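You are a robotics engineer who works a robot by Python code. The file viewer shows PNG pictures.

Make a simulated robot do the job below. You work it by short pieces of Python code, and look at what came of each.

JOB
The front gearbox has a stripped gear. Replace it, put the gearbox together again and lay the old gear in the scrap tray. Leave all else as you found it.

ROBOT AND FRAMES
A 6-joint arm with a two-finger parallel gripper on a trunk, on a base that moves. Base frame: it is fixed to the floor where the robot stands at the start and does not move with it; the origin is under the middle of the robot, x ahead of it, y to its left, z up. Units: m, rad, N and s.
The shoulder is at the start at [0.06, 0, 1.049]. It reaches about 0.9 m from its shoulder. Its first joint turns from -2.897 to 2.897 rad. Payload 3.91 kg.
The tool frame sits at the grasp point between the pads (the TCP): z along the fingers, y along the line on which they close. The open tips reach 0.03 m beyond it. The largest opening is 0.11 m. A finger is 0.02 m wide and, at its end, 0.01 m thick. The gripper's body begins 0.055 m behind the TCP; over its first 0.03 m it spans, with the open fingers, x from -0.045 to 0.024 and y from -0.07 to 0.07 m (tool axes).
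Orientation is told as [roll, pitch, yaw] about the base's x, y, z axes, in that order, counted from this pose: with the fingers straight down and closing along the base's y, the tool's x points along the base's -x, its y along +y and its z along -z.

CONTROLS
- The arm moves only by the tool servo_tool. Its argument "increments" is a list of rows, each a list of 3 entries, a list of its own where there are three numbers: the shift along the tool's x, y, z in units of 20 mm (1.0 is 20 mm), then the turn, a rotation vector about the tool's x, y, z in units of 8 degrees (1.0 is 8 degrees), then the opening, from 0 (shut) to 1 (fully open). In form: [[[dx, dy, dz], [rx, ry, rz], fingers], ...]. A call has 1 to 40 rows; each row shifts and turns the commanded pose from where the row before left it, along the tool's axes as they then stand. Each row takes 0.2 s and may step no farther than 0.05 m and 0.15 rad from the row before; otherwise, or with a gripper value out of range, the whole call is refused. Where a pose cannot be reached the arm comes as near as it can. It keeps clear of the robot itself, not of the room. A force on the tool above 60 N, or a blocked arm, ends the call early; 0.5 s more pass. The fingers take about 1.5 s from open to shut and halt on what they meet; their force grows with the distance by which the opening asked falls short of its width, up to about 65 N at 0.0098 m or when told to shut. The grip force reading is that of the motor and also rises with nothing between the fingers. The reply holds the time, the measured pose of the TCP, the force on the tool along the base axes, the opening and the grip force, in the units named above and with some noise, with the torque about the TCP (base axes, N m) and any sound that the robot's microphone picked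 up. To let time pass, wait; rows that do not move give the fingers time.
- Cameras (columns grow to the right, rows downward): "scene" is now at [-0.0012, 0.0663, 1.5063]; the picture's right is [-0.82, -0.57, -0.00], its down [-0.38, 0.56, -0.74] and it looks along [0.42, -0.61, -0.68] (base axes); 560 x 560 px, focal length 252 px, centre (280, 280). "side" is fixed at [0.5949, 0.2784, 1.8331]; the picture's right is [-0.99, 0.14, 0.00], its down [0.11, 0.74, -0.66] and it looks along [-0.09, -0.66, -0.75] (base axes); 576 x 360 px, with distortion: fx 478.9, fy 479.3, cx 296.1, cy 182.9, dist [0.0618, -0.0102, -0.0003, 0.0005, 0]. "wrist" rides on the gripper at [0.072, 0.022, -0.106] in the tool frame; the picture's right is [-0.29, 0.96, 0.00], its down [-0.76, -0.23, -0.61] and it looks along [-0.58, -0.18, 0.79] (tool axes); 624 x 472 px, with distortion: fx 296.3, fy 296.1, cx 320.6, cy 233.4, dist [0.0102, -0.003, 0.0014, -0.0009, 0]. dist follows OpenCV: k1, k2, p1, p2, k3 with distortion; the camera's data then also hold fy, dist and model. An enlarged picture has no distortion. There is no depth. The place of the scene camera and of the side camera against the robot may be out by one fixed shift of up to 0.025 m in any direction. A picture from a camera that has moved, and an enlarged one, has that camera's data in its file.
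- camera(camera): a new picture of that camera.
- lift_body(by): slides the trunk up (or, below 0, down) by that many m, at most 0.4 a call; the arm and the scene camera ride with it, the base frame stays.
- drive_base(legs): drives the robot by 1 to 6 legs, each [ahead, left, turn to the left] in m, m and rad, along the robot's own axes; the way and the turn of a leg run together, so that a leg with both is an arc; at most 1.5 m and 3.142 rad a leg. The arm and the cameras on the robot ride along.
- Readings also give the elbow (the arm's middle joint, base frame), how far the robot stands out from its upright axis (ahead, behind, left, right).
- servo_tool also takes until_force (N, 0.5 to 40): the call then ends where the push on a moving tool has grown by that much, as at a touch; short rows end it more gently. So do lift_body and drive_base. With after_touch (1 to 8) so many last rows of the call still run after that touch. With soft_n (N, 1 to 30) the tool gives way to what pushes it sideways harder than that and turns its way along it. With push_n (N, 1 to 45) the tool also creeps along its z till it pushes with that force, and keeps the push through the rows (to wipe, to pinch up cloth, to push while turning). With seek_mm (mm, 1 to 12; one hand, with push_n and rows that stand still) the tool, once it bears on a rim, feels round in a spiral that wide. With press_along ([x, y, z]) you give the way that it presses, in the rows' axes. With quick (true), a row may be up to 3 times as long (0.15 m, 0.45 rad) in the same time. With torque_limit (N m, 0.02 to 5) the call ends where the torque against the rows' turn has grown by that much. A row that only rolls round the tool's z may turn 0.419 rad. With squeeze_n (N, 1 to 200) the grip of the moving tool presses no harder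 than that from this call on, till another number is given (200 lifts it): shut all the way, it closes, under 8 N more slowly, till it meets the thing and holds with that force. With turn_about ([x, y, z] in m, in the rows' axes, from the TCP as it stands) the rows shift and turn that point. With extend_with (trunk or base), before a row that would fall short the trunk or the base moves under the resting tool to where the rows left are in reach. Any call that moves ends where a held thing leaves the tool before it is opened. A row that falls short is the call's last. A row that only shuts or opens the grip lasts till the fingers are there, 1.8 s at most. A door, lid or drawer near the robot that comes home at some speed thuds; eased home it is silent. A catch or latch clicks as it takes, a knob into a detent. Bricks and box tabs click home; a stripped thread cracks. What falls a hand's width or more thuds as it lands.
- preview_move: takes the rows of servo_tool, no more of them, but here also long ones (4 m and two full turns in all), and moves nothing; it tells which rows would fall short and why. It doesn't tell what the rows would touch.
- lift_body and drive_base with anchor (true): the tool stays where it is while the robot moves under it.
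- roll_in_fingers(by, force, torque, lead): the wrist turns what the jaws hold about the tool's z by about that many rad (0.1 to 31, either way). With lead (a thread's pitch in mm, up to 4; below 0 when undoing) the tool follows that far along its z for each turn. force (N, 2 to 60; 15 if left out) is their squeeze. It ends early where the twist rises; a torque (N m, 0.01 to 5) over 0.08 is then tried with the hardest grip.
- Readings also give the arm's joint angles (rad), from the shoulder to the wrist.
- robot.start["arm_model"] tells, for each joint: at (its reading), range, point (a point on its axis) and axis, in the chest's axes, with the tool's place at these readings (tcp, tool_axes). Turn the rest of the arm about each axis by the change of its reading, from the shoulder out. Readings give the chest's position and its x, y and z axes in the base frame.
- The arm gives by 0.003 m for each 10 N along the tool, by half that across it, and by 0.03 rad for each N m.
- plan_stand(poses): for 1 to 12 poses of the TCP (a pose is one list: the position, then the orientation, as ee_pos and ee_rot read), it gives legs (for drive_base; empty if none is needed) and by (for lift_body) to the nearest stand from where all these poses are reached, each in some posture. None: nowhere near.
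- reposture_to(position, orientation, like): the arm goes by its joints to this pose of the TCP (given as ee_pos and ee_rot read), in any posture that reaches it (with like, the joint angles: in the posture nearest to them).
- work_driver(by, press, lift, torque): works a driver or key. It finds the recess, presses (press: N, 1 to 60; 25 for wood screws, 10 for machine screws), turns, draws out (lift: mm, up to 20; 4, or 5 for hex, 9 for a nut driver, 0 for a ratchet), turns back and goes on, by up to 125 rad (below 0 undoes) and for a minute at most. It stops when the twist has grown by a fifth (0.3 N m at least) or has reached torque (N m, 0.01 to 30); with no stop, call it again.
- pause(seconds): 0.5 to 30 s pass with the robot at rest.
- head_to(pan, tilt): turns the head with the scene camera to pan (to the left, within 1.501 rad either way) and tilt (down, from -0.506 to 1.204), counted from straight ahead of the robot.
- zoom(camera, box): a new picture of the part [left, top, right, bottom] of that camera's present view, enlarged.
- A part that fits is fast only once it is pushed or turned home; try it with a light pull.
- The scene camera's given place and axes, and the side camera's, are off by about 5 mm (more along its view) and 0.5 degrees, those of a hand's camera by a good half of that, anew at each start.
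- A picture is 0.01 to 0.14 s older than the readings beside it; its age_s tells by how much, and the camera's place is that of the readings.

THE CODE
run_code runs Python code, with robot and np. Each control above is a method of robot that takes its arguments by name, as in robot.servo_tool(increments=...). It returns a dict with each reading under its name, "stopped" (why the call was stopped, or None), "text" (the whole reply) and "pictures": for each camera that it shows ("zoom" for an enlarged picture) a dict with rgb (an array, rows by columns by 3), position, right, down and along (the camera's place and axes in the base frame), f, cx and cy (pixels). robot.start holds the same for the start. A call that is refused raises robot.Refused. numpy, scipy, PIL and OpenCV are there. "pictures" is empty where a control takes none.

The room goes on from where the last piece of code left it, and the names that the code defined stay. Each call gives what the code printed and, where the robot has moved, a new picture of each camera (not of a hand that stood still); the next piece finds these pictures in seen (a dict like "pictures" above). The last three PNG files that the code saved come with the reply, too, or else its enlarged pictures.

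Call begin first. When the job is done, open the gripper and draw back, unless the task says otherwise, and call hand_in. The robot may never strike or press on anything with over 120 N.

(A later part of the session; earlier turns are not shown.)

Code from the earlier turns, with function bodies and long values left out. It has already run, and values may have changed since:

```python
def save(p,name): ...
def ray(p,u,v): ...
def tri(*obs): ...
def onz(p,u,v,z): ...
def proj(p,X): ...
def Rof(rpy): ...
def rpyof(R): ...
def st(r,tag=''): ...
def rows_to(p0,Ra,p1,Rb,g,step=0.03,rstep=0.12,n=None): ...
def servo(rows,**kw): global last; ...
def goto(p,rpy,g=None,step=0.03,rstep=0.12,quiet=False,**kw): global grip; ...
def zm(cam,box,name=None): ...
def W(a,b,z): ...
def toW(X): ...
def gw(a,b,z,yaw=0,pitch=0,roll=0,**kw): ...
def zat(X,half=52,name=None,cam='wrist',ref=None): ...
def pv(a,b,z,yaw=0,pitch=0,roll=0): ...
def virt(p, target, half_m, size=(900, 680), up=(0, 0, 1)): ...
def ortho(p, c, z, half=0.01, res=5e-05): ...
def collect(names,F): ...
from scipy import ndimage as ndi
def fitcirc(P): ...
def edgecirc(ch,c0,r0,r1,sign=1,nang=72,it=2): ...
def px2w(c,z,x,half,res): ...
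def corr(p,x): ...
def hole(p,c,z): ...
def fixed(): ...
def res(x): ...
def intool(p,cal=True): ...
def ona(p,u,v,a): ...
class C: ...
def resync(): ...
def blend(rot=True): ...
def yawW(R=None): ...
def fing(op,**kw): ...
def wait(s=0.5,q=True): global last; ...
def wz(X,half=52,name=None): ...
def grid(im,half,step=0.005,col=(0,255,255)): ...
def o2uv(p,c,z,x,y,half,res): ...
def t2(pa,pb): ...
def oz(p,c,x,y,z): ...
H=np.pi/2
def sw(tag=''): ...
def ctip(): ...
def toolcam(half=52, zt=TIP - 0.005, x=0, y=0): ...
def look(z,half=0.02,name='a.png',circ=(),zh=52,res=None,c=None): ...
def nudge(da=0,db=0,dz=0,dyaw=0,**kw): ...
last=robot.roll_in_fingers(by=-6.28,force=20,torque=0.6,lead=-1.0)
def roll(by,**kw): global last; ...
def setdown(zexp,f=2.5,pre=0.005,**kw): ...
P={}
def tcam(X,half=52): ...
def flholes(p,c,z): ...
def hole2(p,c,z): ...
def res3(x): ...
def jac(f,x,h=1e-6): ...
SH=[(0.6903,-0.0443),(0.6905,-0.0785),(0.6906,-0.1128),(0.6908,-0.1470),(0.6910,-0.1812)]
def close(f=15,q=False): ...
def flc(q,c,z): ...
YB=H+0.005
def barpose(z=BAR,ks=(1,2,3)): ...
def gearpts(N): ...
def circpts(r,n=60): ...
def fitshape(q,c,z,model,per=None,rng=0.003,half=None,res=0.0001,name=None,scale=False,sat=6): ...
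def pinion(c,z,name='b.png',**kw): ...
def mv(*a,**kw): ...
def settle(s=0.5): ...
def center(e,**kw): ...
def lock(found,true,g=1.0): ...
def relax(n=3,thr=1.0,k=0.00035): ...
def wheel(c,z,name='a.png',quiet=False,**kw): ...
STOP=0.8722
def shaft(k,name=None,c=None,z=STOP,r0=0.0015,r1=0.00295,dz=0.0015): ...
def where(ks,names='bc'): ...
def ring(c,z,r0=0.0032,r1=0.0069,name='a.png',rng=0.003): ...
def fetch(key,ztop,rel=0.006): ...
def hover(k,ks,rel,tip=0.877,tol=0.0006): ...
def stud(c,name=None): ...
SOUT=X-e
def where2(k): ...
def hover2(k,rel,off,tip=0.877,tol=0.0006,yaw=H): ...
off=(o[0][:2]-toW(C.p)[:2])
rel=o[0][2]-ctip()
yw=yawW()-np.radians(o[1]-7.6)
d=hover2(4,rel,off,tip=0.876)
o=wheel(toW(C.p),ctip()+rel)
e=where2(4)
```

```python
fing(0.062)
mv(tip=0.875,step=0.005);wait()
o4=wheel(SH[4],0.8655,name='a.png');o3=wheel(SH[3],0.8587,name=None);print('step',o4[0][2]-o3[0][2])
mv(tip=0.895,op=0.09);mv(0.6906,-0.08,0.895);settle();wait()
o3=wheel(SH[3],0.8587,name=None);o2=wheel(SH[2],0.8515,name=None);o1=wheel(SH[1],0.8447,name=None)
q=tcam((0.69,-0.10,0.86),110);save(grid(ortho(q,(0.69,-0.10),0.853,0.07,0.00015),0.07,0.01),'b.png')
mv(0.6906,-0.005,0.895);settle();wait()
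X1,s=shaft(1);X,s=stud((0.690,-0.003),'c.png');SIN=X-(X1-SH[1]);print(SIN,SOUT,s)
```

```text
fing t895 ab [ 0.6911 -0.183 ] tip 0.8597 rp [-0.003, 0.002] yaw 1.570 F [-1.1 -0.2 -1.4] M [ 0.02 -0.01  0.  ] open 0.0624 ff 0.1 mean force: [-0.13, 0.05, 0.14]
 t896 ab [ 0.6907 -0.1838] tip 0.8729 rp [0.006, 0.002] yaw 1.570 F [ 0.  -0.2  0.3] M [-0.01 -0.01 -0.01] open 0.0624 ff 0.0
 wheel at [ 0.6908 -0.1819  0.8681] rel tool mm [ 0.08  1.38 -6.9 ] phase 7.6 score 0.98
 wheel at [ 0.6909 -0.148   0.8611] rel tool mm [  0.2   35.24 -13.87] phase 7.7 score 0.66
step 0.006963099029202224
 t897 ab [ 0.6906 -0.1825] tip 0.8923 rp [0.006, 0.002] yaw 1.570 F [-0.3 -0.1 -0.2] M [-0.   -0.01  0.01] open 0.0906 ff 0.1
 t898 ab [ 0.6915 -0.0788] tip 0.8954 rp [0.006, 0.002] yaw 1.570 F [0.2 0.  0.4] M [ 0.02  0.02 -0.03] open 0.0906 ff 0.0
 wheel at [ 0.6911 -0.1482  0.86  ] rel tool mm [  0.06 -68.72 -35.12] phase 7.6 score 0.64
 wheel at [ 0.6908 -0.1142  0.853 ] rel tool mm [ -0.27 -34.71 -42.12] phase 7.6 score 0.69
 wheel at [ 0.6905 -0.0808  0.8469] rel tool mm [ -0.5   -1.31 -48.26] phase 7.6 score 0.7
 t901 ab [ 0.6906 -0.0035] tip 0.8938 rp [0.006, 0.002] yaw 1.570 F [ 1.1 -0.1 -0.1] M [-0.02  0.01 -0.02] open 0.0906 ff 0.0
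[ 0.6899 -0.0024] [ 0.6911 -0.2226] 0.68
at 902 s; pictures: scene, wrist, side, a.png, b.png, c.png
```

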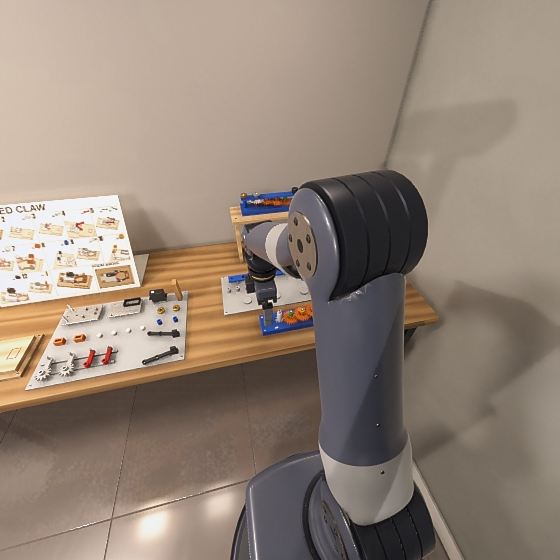

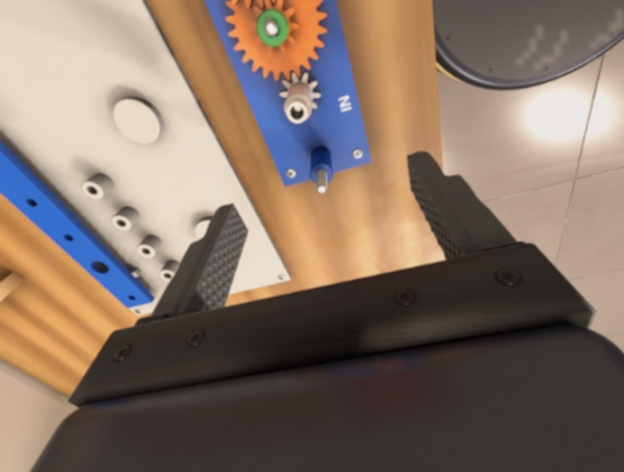

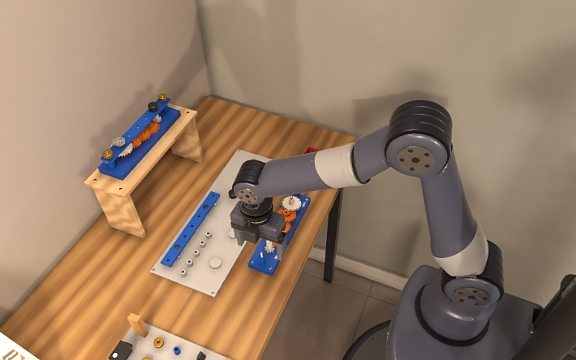

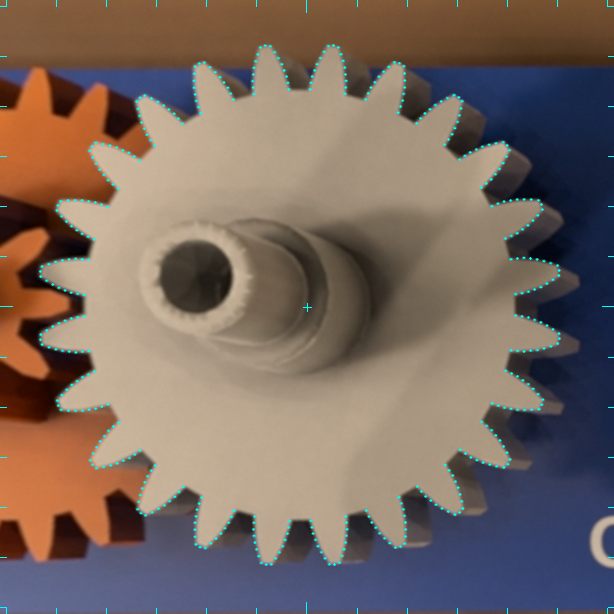

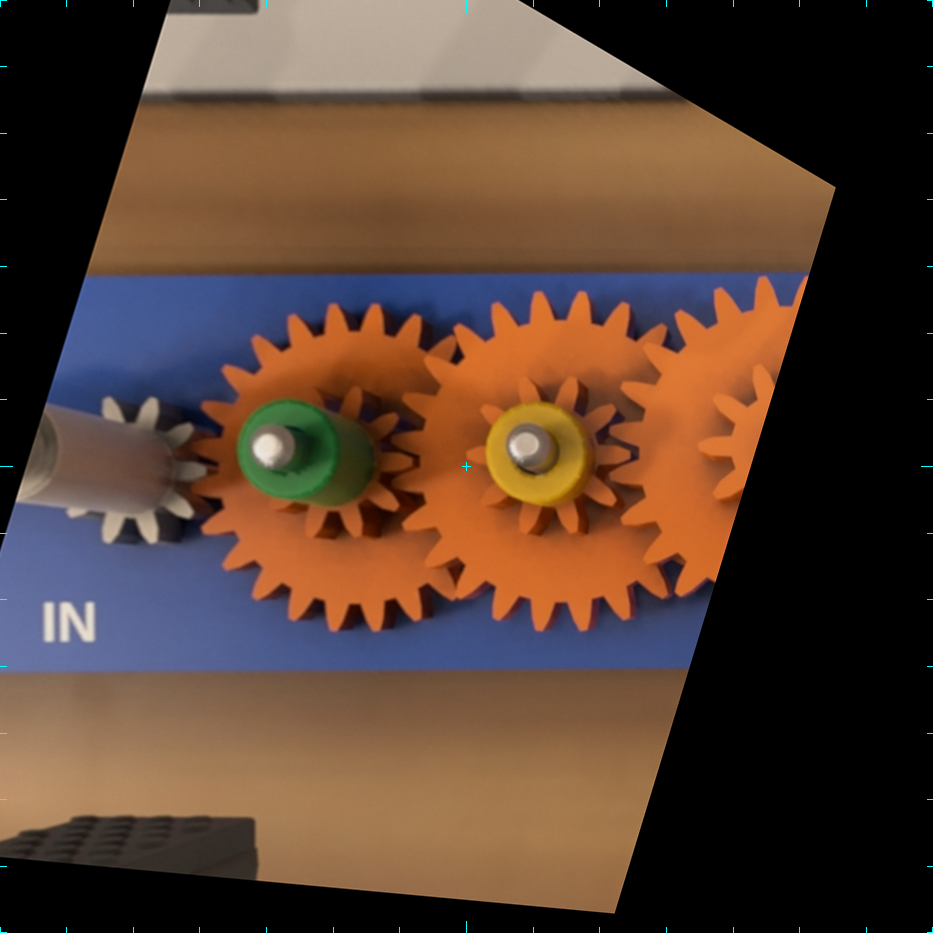

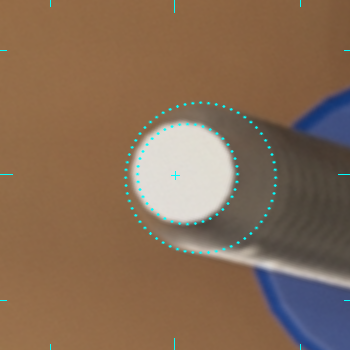

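```python
mv(tip=0.905,op=0.04);settle()
mv(0.83,-0.032,0.905,YB);settle();mv(0.86,-0.032,0.865);settle();mv(tip=0.852)
mv(*P['bar'],0.852,step=0.008,until_force=4);settle();wait()
def bhole(c,z,r=0.0035,name=None):
    q=tcam((c[0],c[1],z));o=fitshape(q,c,z,circpts(r),None,rng=0.0036,half=r+0.006,res=0.00005,name=name,sat=8);return o[0],o[2]
def barfit(c,z,names=(None,None,None,None)):
    out=[]
    for db,r_,n in zip((0.03425,0,-0.03425,-0.0685),(0.0035,0.0035,0.0035,0.0075),names):
        X,s=bhole((c[0]-db*0.005,c[1]+db),z,r_,n);out.append(X);print('  hole',((X-toW(C.p)[:2])*1000).round(2),s)
    out=np.array(out);k=np.polyfit(out[:,1],out[:,0],1);print(' bar yaw %.4f'%-k[0],'pitch',np.diff(out[:,1])*1000)
    return out,-k[0]
hs,by=barfit(P['bar'],0.8387,(None,'a.png',None,'b.png'))
```

```text
t903 ab [ 0.6903 -0.0037] tip 0.9030 rp [0.003, -0.001] yaw 1.570 F [0.7 0.2 0.4] M [-0.02  0.01 -0.02] open 0.0755 ff 0.1
 t905 ab [ 0.8301 -0.0326] tip 0.9051 rp [0.003, -0.003] yaw 1.578 F [ 0.4 -0.2 -0.8] M [ 0.04 -0.01  0.01] open 0.0424 ff 0.0
 t907 ab [ 0.8593 -0.0327] tip 0.8627 rp [0.0, -0.001] yaw 1.579 F [0.4 0.1 0.2] M [ 0.01  0.04 -0.02] open 0.041 ff 0.1
 t909 ab [ 0.8601 -0.0318] tip 0.8515 rp [-0.003, 0.003] yaw 1.577 F [-0.4  0.7 -0.1] M [-0.02  0.05 -0.03] open 0.0412 ff 0.1
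 t911 ab [ 0.9018 -0.033 ] tip 0.8517 rp [-0.001, -0.004] yaw 1.580 F [ 1.4 -0.1  0.2] M [-0.04  0.02  0.04] open 0.0412 ff 0.0
  hole [ 1.5  35.53] 0.77
  hole [1.63 1.39] 0.62
  hole [  1.79 -32.75] 0.62
  hole [  1.98 -66.92] 0.54
 bar yaw 0.0047 pitch [-34.1432 -34.1406 -34.1689]
at 912 s; pictures: scene, wrist, side, a.png, b.png
```

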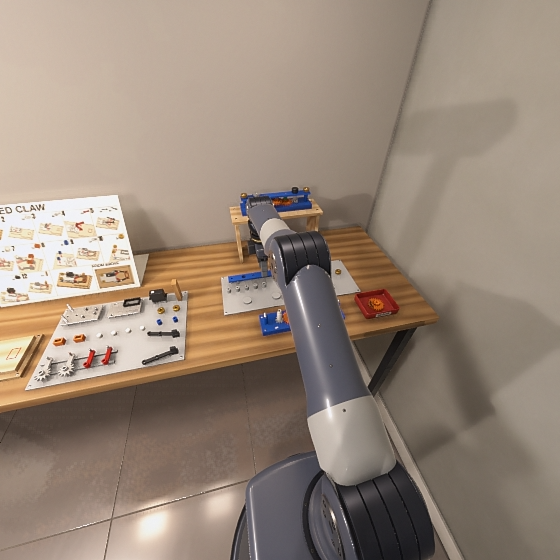

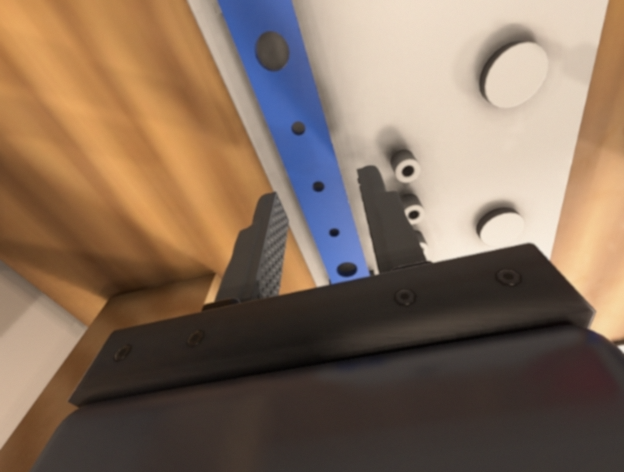

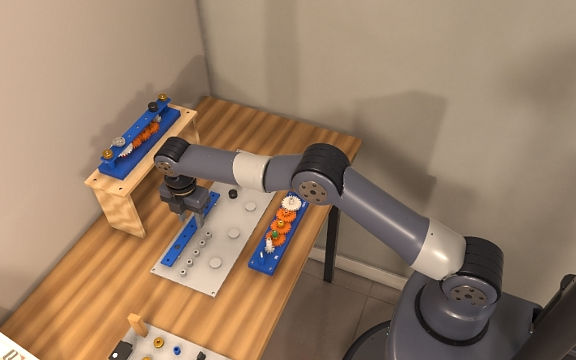

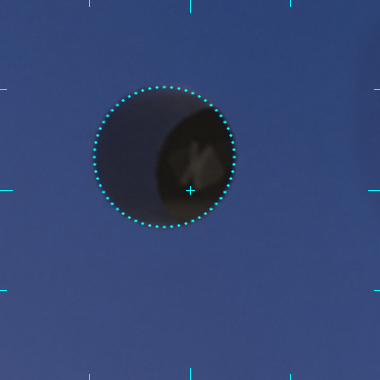

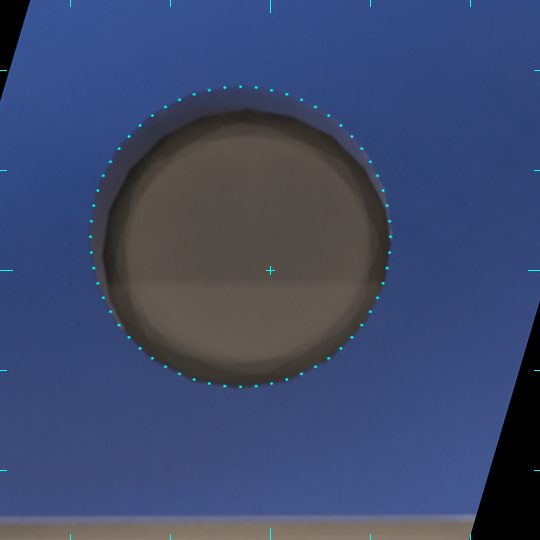

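```python
center(hs[1]+[-0.0003,0.0002],dz=0.8308-ctip(),step=0.003,until_force=4);wait()
hs,by=barfit(toW(C.p),0.8385)
close(30);assert 0.026<last['opening']<0.029
r=mv(tip=0.852,step=0.003,until_force=5);assert not r['stopped']
mv(0.86,-0.032,0.858,step=0.02);mv(0.82,-0.04,0.90,step=0.02);mv(0.80,-0.08,0.905);settle();wait()
hs,by=barfit(toW(C.p),ctip()+0.0078,(None,'a.png',None,'b.png'))
print(yawW()-H)
```

```text
t914 ab [ 0.9038 -0.0314] tip 0.8311 rp [0.001, -0.007] yaw 1.580 F [-0.1  0.5 -0.2] M [-0.02 -0.03  0.  ] open 0.0412 ff 0.0
  hole [-1.8 34.8] 0.8
  hole [-1.62  0.64] 0.67
  hole [ -1.48 -33.65] 0.58
  hole [ -1.33 -68.  ] 0.49
 bar yaw 0.0046 pitch [-34.1559 -34.2925 -34.3488]
wait t917 ab [ 0.903  -0.0317] tip 0.8312 rp [0.002, -0.003] yaw 1.579 F [-0.7  0.3 -0.5] M [ 0.02 -0.03  0.02] open 0.0274 ff 25.2 mean force: [-0.23, -0.28, -0.1]
 t919 ab [ 0.904  -0.0328] tip 0.8506 rp [0.001, -0.003] yaw 1.579 F [-0.1 -0.4 -0.6] M [-0.01  0.04 -0.02] open 0.0274 ff 25.0
 t920 ab [ 0.8612 -0.0322] tip 0.8576 rp [0.001, -0.003] yaw 1.579 F [-0.5  0.2 -0.7] M [-0.   -0.01 -0.01] open 0.0274 ff 24.8
 t921 ab [ 0.8204 -0.04  ] tip 0.8988 rp [0.002, -0.003] yaw 1.579 F [-0.4  0.  -0.8] M [-0.04  0.   -0.01] open 0.0274 ff 25.2
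 t922 ab [ 0.801 -0.08 ] tip 0.9049 rp [0.001, -0.005] yaw 1.579 F [-0.6  0.6 -0.5] M [-0.03  0.01  0.02] open 0.0274 ff 25.1
  hole [-0.32 34.18] 0.84
  hole [-0.15  0.09] 0.73
  hole [  0.01 -34.08] 0.64
  hole [  0.22 -68.27] 0.66
 bar yaw 0.0052 pitch [-34.0856 -34.178  -34.1816]
0.00651259694605244
at 923 s; pictures: scene, wrist, side, a.png, b.png
```

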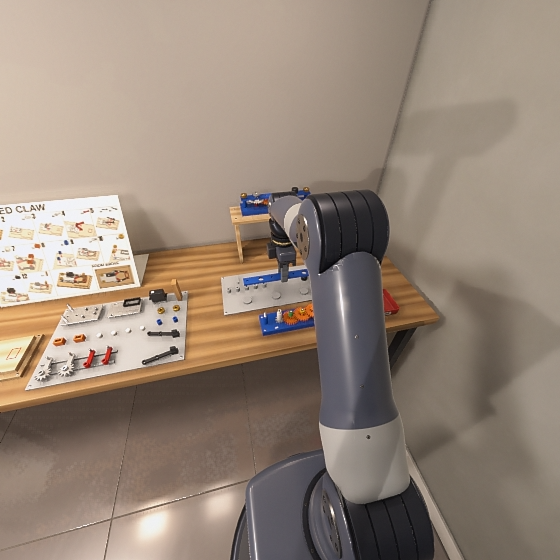

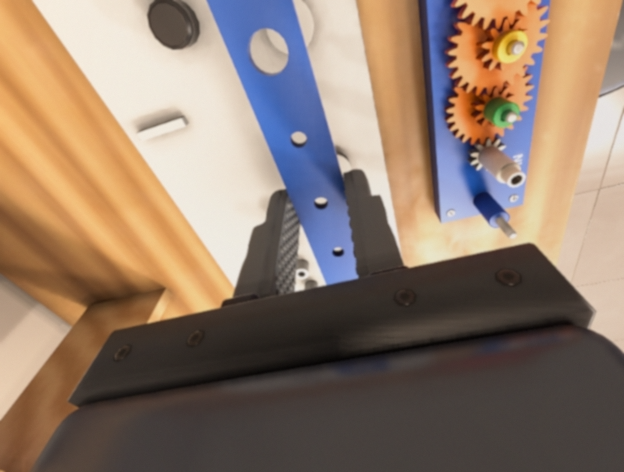

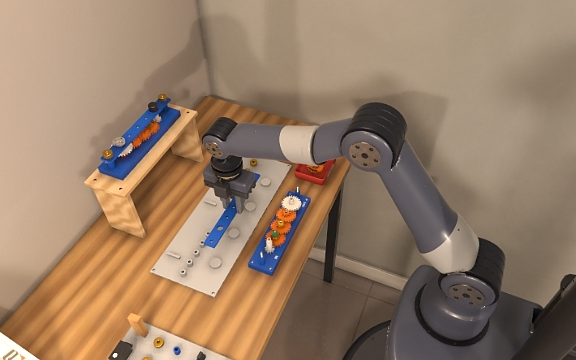

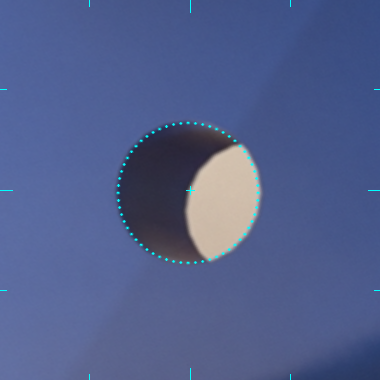

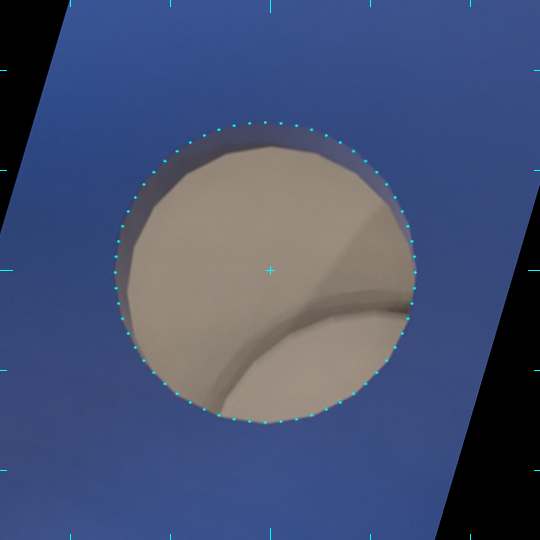

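```python
def edgeline(a0,z,bs,sign):
    pts=[]
    for b0 in bs:
        q=tcam((a0,b0,z));im=ortho(q,(a0,b0),z,0.006,0.00005).astype(float);ch=ndi.gaussian_filter(im[...,2]-im[...,0],(2,6),order=(1,0))*sign
        ch[:10]=0;ch[-10:]=0
        ok=im.sum(2).min(0)>0;ys=ch.argmax(0)[20:-20][ok[20:-20]]
        if len(ys)<50 or ys.std()>3: continue
        xs=np.arange(240)[20:-20][ok[20:-20]];pts.append(px2w((a0,b0),z,(xs.mean(),ys.mean()),0.006,0.00005))
    pts=np.array(pts);k=np.polyfit(pts[:,1],pts[:,0],1);print('  edge n',len(pts),'yaw %.4f'%-k[0],'a at mid %.4f'%np.polyval(k,-0.1128),'res',((pts[:,0]-np.polyval(k,pts[:,1]))*1000).round(2));return -k[0],np.polyval(k,-0.1128)
HUB=0.8815
def barcheck():
    zt=ctip()+0.0075
    hs,by=barfit(toW(C.p),zt)
    gy,ga=edgeline(0.6586,0.8385,[-0.19,-0.17,-0.15,-0.13,-0.04,-0.02],-1)
    q=tcam((*SH[4],HUB));a_,b_=circpts(0.0032,40),circpts(0.0049,40)
    o=fitshape(q,SH[4],HUB,(np.r_[a_[0],b_[0]],np.r_[a_[1],b_[1]]),None,rng=0.0032,half=0.011,res=0.00004,name='a.png',sat=4)
    d4=hs[3]-o[0];dy=by-gy
    d2=d4-np.array([0.0685*dy,0])
    print(' hub score',o[2],'hole - hub mm',(d4*1000).round(2),'yaw diff %.4f'%dy,'mid mm',(d2*1000).round(2),'IN end a %.2f OUT end a %.2f'%((d2[0]-0.11*dy)*1000,(d2[0]+0.11*dy)*1000))
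    return d2,dy
mv(*SH[2],0.905,H+0.006);settle();mv(tip=0.888,step=0.004,until_force=3);wait(0.7,False)
d2,dy=barcheck()
s2=zat(W(0.69,-0.02,0.885),30,'b.png',cam='side')
```

```text
t924 ab [ 0.6911 -0.1128] tip 0.9042 rp [0.002, -0.003] yaw 1.579 F [ 0.3 -0.4 -1. ] M [ 0.01 -0.03  0.  ] open 0.0274 ff 25.1
 t926 ab [ 0.6931 -0.1133] tip 0.8868 rp [0.002, -0.003] yaw 1.579 F [ 0.5 -0.4  0.2] M [0.02 0.   0.  ] open 0.0274 ff 24.7
wait t927 ab [ 0.6931 -0.1133] tip 0.8871 rp [0.001, -0.003] yaw 1.579 F [-0.8 -0.2  0.4] M [ 0.03 -0.01 -0.06] open 0.0274 ff 25.0 mean force: [-0.21, -0.17, -0.59]
  hole [-0.26 34.47] 0.8
  hole [-0.08  0.28] 0.8
  hole [  0.1  -33.95] 0.74
  hole [  0.27 -68.22] 0.58
 bar yaw 0.0052 pitch [-34.1941 -34.2235 -34.2686]
  edge n 3 yaw 0.0038 a at mid 0.6566 res [ 0.01 -0.01  0.01]
 hub score 0.4 hole - hub mm [1.73 2.02] yaw diff 0.0014 mid mm [1.63 2.02] IN end a 1.48 OUT end a 1.79
at 927 s; pictures: scene, wrist, side, a.png, b.png
```

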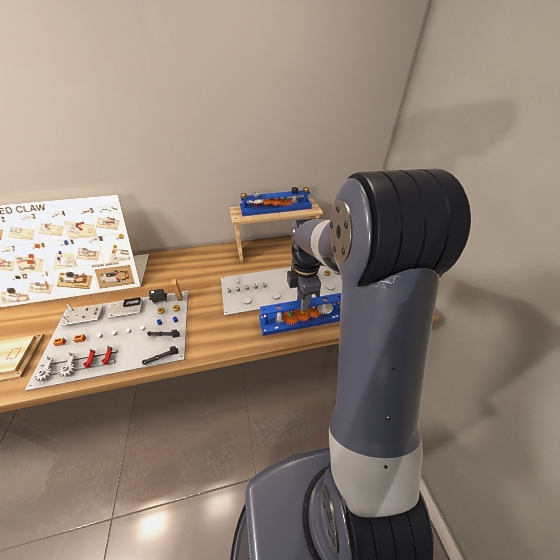

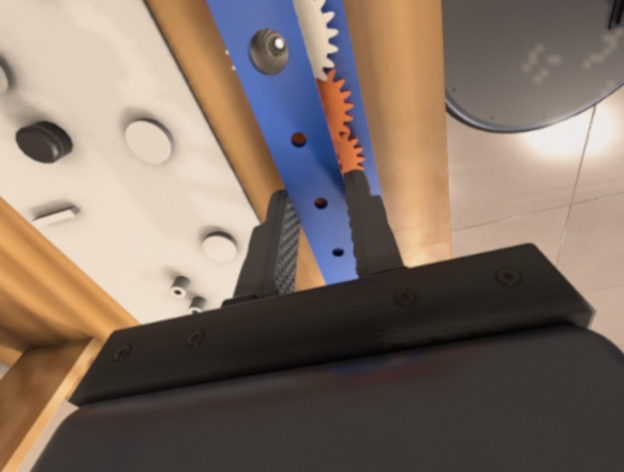

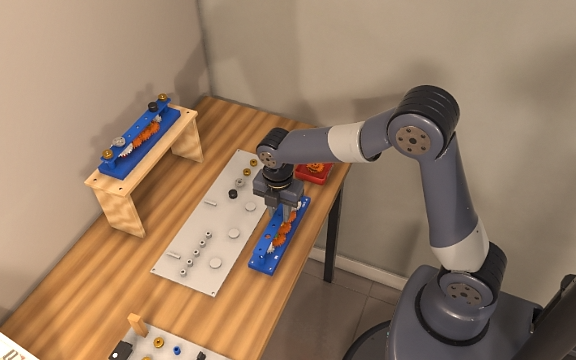

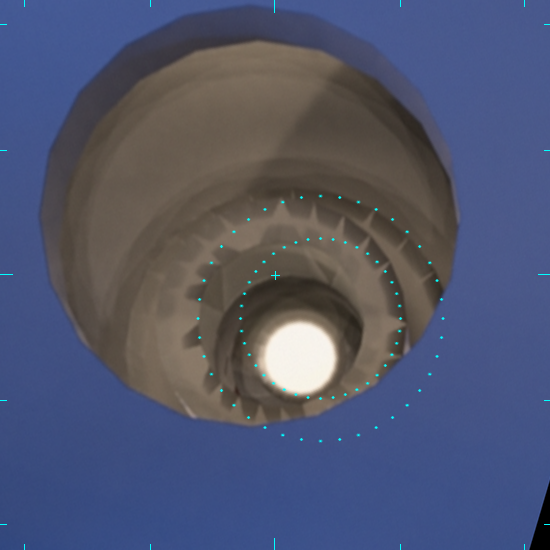

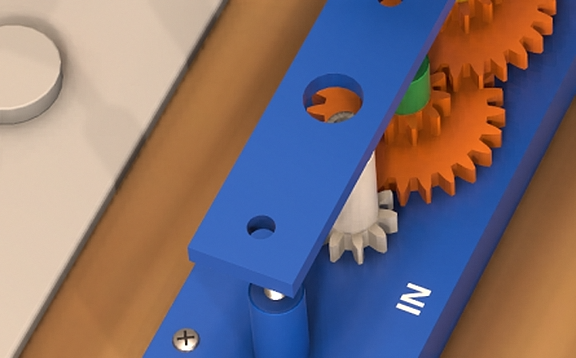

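```python
def barcheck():
    zt=ctip()+0.0075
    c=toW(C.p);X4,s=bhole((c[0]+0.0003,c[1]-0.0683),zt,0.0075);X2,s=bhole((c[0],c[1]),zt,0.0035);by=(X4[0]-X2[0])/(X2[1]-X4[1])
    gy,ga=edgeline(0.6575,0.8385,[-0.19,-0.175,-0.16,-0.145,-0.13,-0.04,-0.02],-1)
    q=tcam((*SH[4],STOP))
    o=fitshape(q,SH[4],STOP,circpts(0.0015,40),None,rng=0.0036,half=0.011,res=0.00004,name='a.png',sat=25)
    d4=X4-o[0];dy=by-gy
    d2=d4-np.array([0.0685*dy,0])
    print(' shaft score',o[2],'hole - shaft mm',(d4*1000).round(2),'yaw diff %.4f'%dy,'mid mm',(d2*1000).round(2),'IN end a %.2f OUT end a %.2f'%((d2[0]-0.11*dy)*1000,(d2[0]+0.11*dy)*1000))
    return d2,dy
for i in range(5):
    d2,dy=barcheck()
    if np.linalg.norm(d2)+0.11*abs(dy)<0.0007: break
    nudge(-0.7*d2[0],-0.7*d2[1],dyaw=-0.7*dy if abs(dy)>0.002 else 0);wait()
```

```text
edge n 4 yaw 0.0040 a at mid 0.6565 res [ 0.   -0.   -0.01  0.01]
 shaft score 0.55 hole - shaft mm [2.1  0.81] yaw diff 0.0012 mid mm [2.02 0.81] IN end a 1.88 OUT end a 2.15
 t927 ab [ 0.6911 -0.1131] tip 0.8874 rp [0.001, -0.003] yaw 1.579 F [ 0.2  0.4 -0.6] M [-0.03  0.02 -0.03] open 0.0274 ff 25.5
  edge n 5 yaw 0.0040 a at mid 0.6566 res [-0.01  0.01  0.01 -0.   -0.  ]
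 shaft score 0.56 hole - shaft mm [0.66 0.58] yaw diff 0.0011 mid mm [0.58 0.58] IN end a 0.46 OUT end a 0.71
 t928 ab [ 0.6903 -0.1131] tip 0.8874 rp [0.001, -0.003] yaw 1.579 F [-0.  -0.6  0.2] M [ 0.02 -0.03  0.  ] open 0.0274 ff 25.4
  edge n 5 yaw 0.0045 a at mid 0.6570 res [ 0.   -0.    0.01 -0.01  0.  ]
 shaft score 0.54 hole - shaft mm [ 0.   -0.06] yaw diff 0.0011 mid mm [-0.07 -0.06] IN end a -0.19 OUT end a 0.05
at 929 s; pictures: scene, wrist, side, a.png
```

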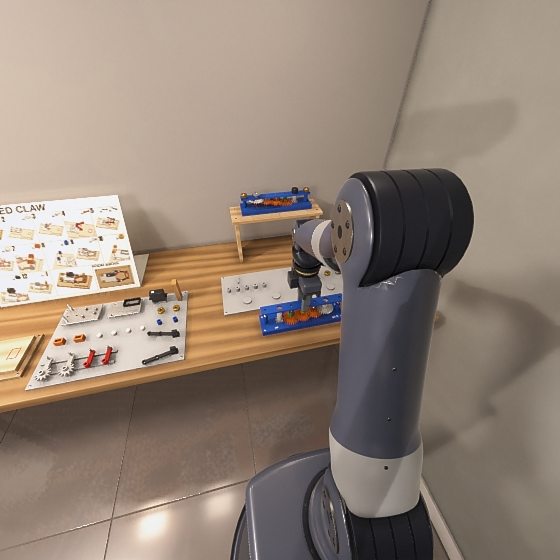

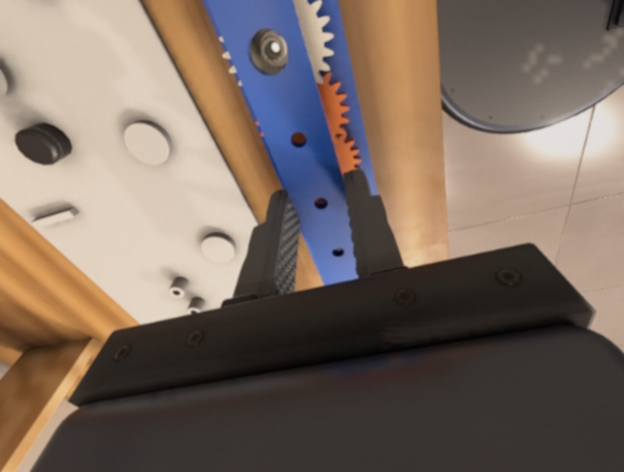

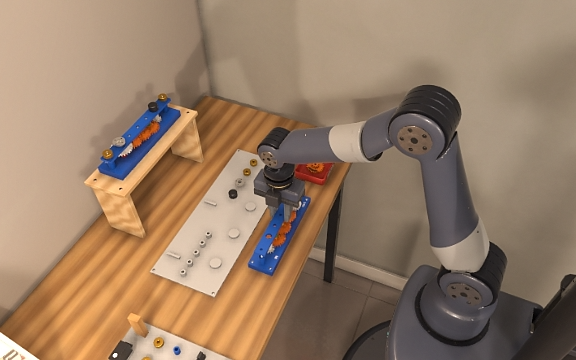

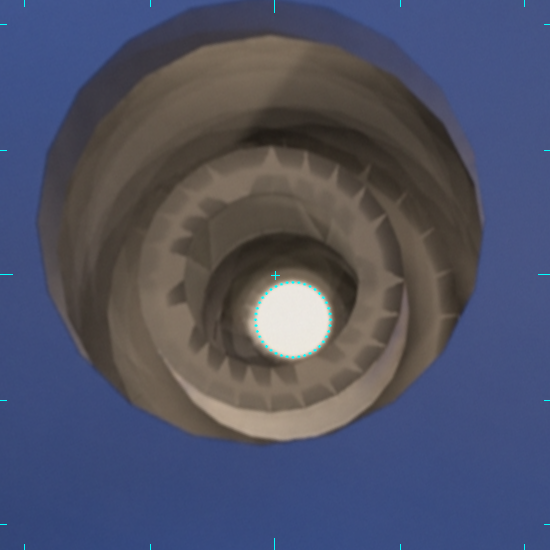

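```python
r=mv(tip=0.880,step=0.001,until_force=2.5);wait(0.5,False)
hs,by=barfit(toW(C.p),ctip()+0.0075)
s2=zat(W(0.69,-0.02,0.885),30,'b.png',cam='side');s3=zat(W(0.69,-0.21,0.885),30,'c.png',cam='side')
```

```text
t931 ab [ 0.6901 -0.1154] tip 0.8800 rp [0.001, -0.003] yaw 1.579 F [0.6 1.1 0.3] M [ 0.05 -0.02 -0.03] open 0.0274 ff 25.5
wait t932 ab [ 0.6909 -0.113 ] tip 0.8792 rp [0.001, -0.003] yaw 1.579 F [ 2.2  0.3 -0.3] M [ 0.01 -0.01 -0.01] open 0.0274 ff 25.3 mean force: [0.63, -0.52, -0.37]
  hole [-0.26 34.42] 0.89
  hole [-0.07  0.27] 0.81
  hole [  0.09 -33.97] 0.76
  hole [  0.26 -68.21] 0.57
 bar yaw 0.0051 pitch [-34.1506 -34.2391 -34.2419]
at 932 s; pictures: scene, wrist, side, b.png, c.png
```

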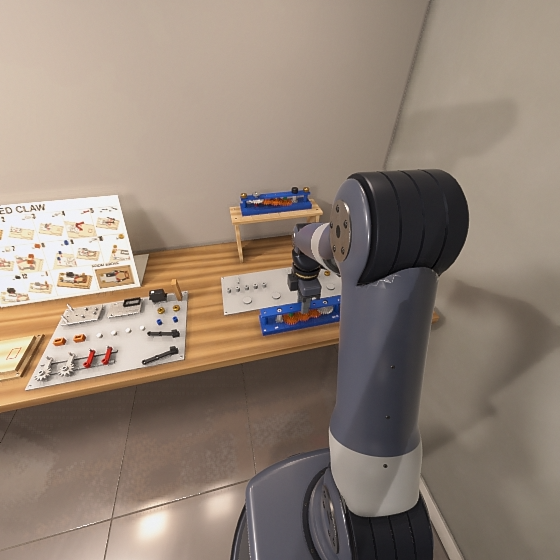

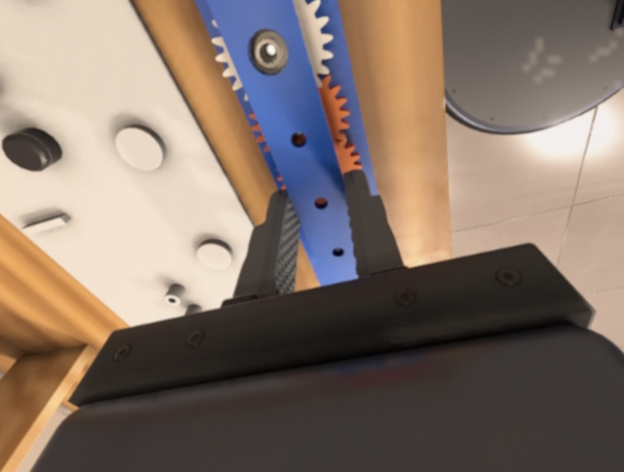

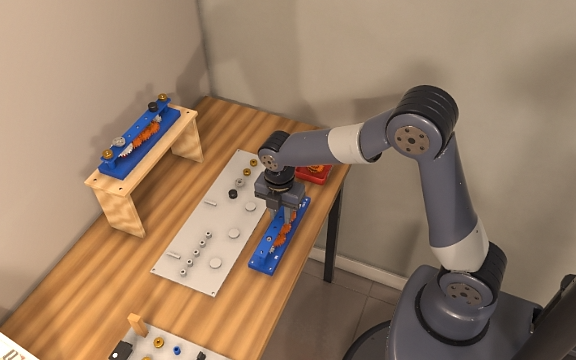

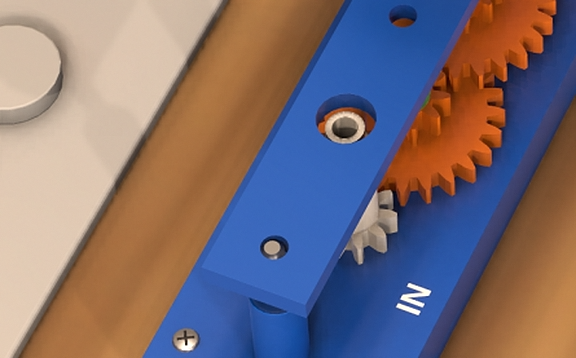

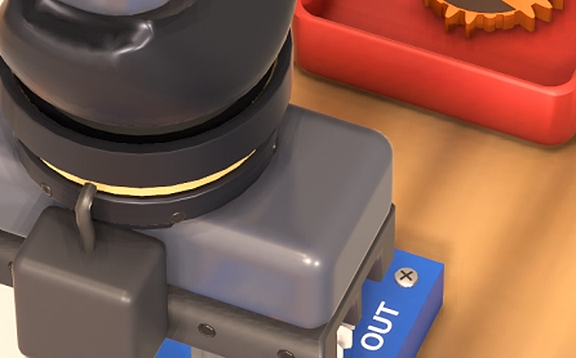

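```python
r=mv(tip=0.861,step=0.001,until_force=3.5);wait(0.5,False)
hs,by=barfit(toW(C.p),ctip()+0.0075)
s2=zat(W(0.69,-0.02,0.875),30,'b.png',cam='side')
q=look(ctip()+0.0075,name='a.png',half=0.05,zh=100)
```

```text
t934 ab [ 0.6888 -0.1144] tip 0.8703 rp [-0.003, 0.004] yaw 1.579 F [ 0.9  2.5 -1.3] M [-0.01 -0.06 -0.01] open 0.0274 ff 25.2 stopped in row 12: touch
wait t935 ab [ 0.6888 -0.1144] tip 0.8703 rp [-0.003, 0.004] yaw 1.579 F [ 1.3  1.5 -1. ] M [-0.03 -0.05  0.05] open 0.0274 ff 25.1 mean force: [2.26, 0.59, -0.62]
  hole [-0.29 34.16] 0.94
  hole [0.   0.19] 0.87
  hole [  0.28 -33.98] 0.74
  hole [  0.57 -68.28] 0.58
 bar yaw 0.0084 pitch [-33.9673 -34.1672 -34.2997]
at 935 s; pictures: scene, wrist, side, b.png, a.png
```

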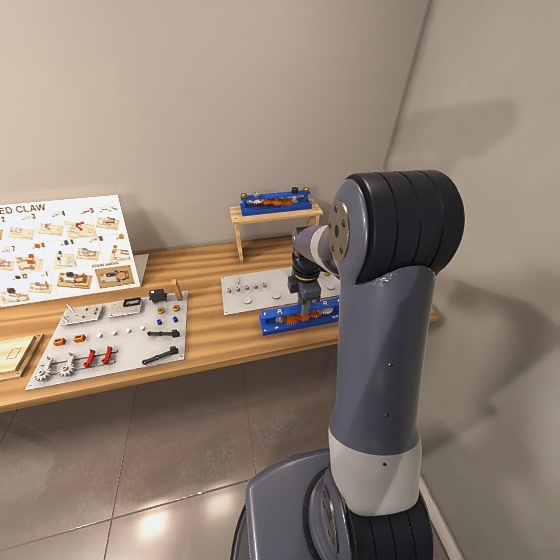

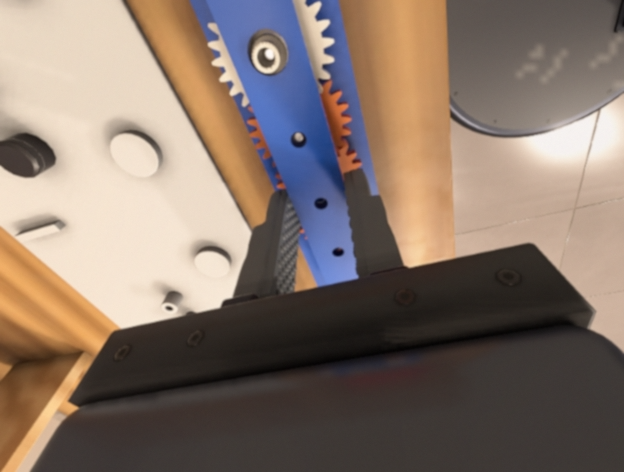

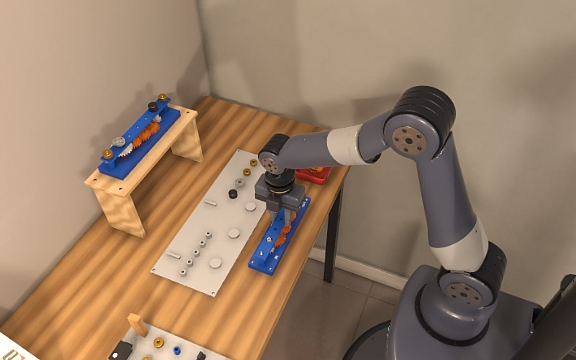

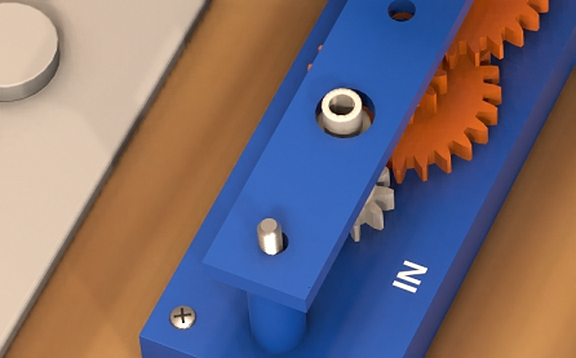

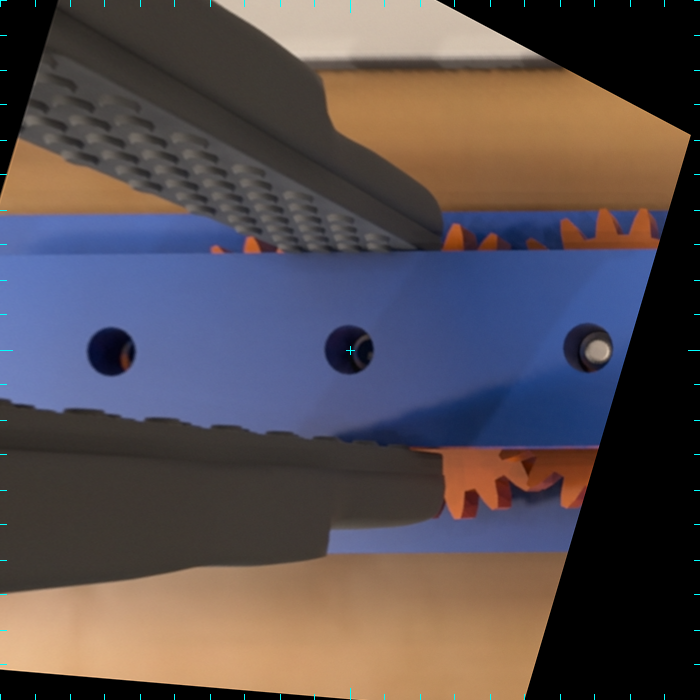

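```python
relax(thr=0.8)
r=mv(tip=0.861,step=0.001,until_force=4);wait(0.5,False)
hs,by=barfit(toW(C.p),ctip()+0.0075)
s2=zat(W(0.69,-0.02,0.875),30,'b.png',cam='side')
q=look(ctip()+0.0075,name='a.png',half=0.05,zh=100)
```

```text
relax F [ 0.1 -0.1  0.2]
 t938 ab [ 0.689  -0.1127] tip 0.8688 rp [0.006, -0.004] yaw 1.578 F [ 0.4 -0.3 -0.2] M [-0.03  0.01 -0.01] open 0.0274 ff 25.6 stopped in row 6: touch
wait t939 ab [ 0.689  -0.1127] tip 0.8688 rp [0.005, -0.008] yaw 1.576 F [-0.1 -0.5  0. ] M [-0.06  0.   -0.01] open 0.0274 ff 25.0 mean force: [-0.18, -0.43, -0.32]
  hole [-0.58 33.8 ] 0.87
  hole [-0.21  0.45] 0.93
  hole [  0.18 -33.43] 0.74
  hole [  0.72 -68.02] 0.51
 bar yaw 0.0126 pitch [-33.3452 -33.8771 -34.5978]
at 939 s; pictures: scene, wrist, side, b.png, a.png
```

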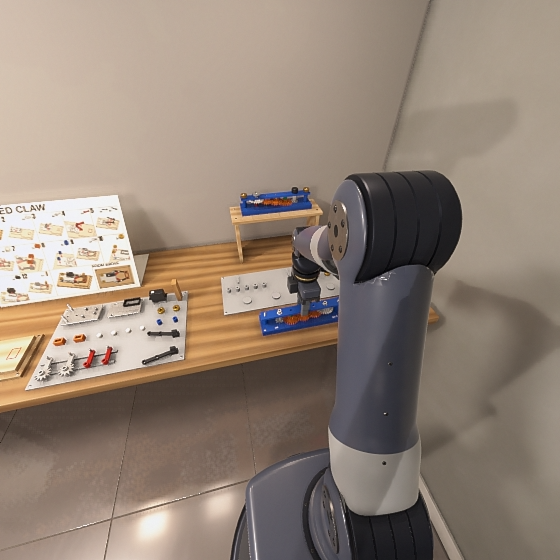

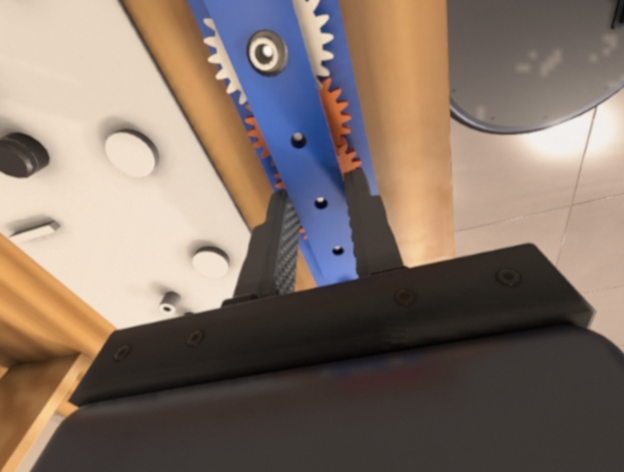

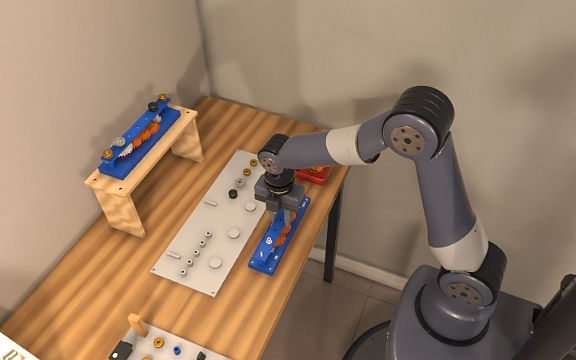

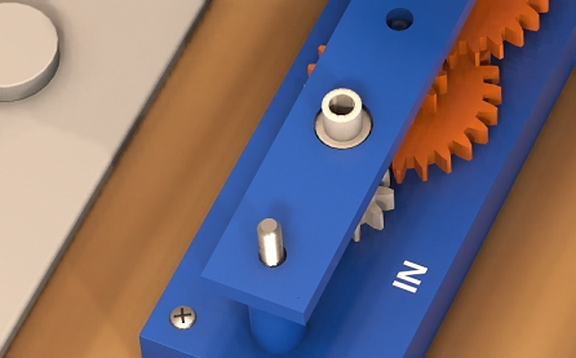

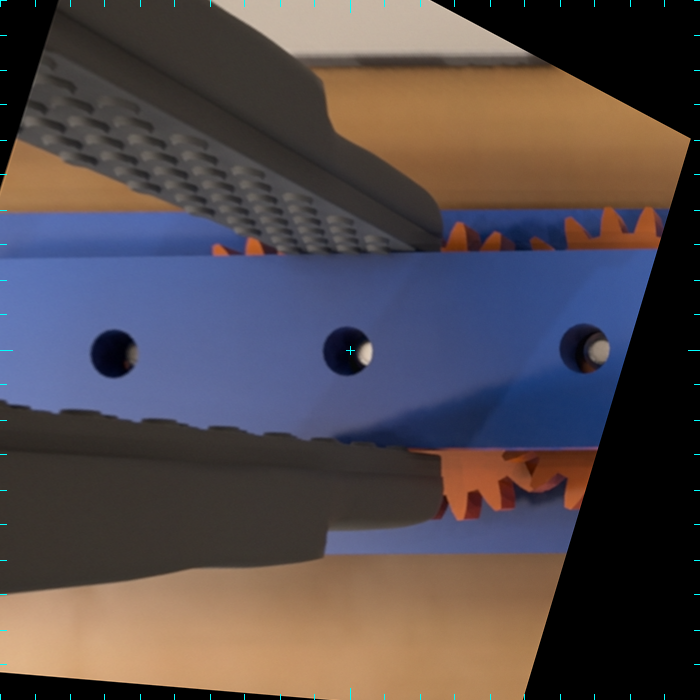

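```python
q=tcam((*SH[4],0.8735));im=grid(ortho(q,SH[4],0.8735,0.013,0.00003),0.013);save(im,'a.png')
print(toW(q['position']))
s_=zat(W(0.69,-0.15,0.87),40,'b.png',cam='scene')
```

```text
[ 0.668  -0.1889  1.0051]
at 939 s; pictures: a.png, b.png
```

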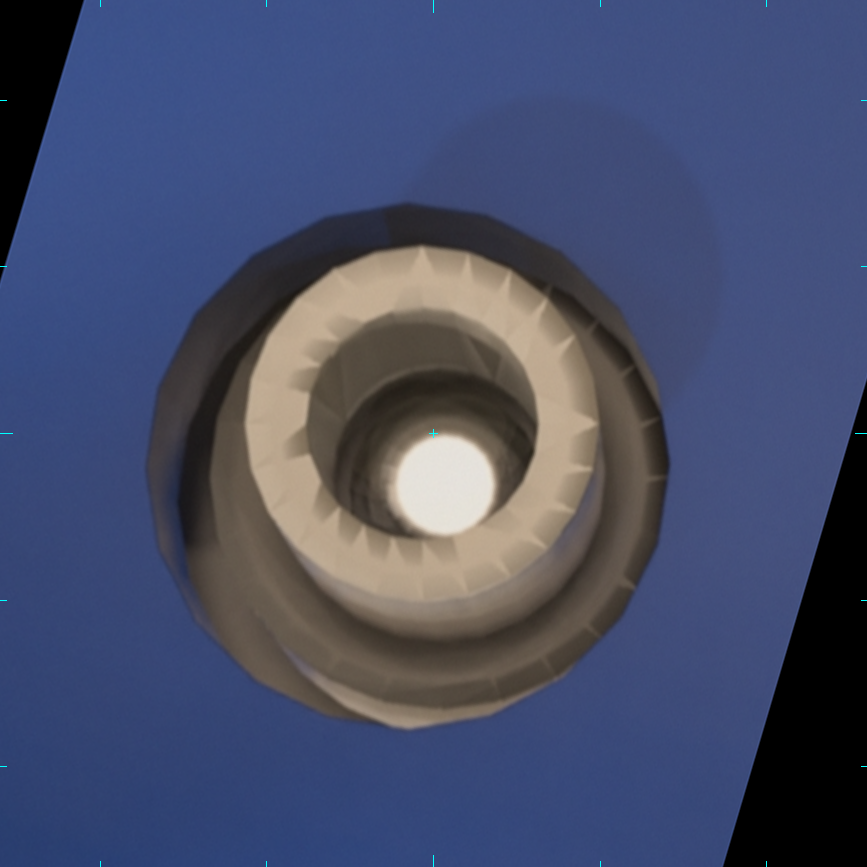

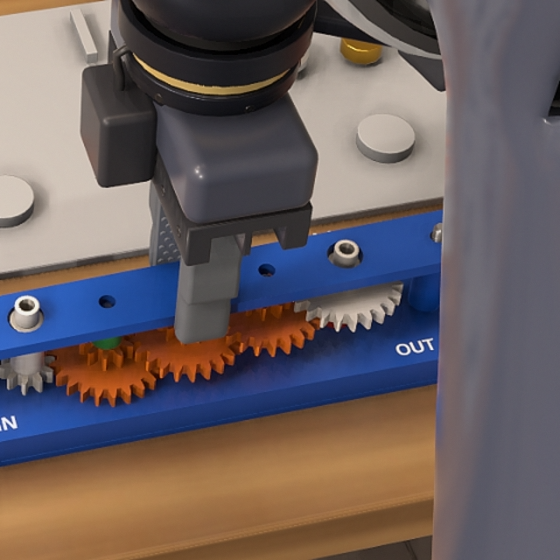

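```python
nudge(0.0005,-0.0008,hold=2)
r=mv(tip=0.861,step=0.001,until_force=4);wait(0.5,False)
hs,by=barfit(toW(C.p),ctip()+0.0075)
q=tcam((*SH[4],0.8735));im=grid(ortho(q,SH[4],0.8735,0.013,0.00003),0.013);save(im,'a.png')
s_=zat(W(0.69,-0.15,0.87),40,'b.png',cam='scene')
```

```text
t940 ab [ 0.6917 -0.1129] tip 0.8686 rp [-0.004, -0.008] yaw 1.579 F [-0.3  0.5  0.1] M [ 0.13 -0.03  0.05] open 0.0274 ff 23.9 mean force: [0.0, 0.13, 0.3]
 t942 ab [ 0.6913 -0.1135] tip 0.8660 rp [-0.002, -0.008] yaw 1.579 F [-0.5  0.8  0.8] M [ 0.13  0.05 -0.02] open 0.0274 ff 25.1 stopped in row 6: touch
wait t943 ab [ 0.6913 -0.1137] tip 0.8659 rp [-0.002, -0.009] yaw 1.579 F [-1.3  0.2  1.6] M [ 0.15  0.03 -0.02] open 0.0274 ff 24.8 mean force: [-0.71, 1.37, 0.96]
  hole [-0.27 34.75] 0.92
  hole [-0.04  0.48] 0.89
  hole [  0.18 -33.8 ] 0.86
  hole [  0.44 -68.03] 0.7
 bar yaw 0.0069 pitch [-34.2656 -34.2797 -34.2312]
at 943 s; pictures: scene, wrist, side, a.png, b.png
```

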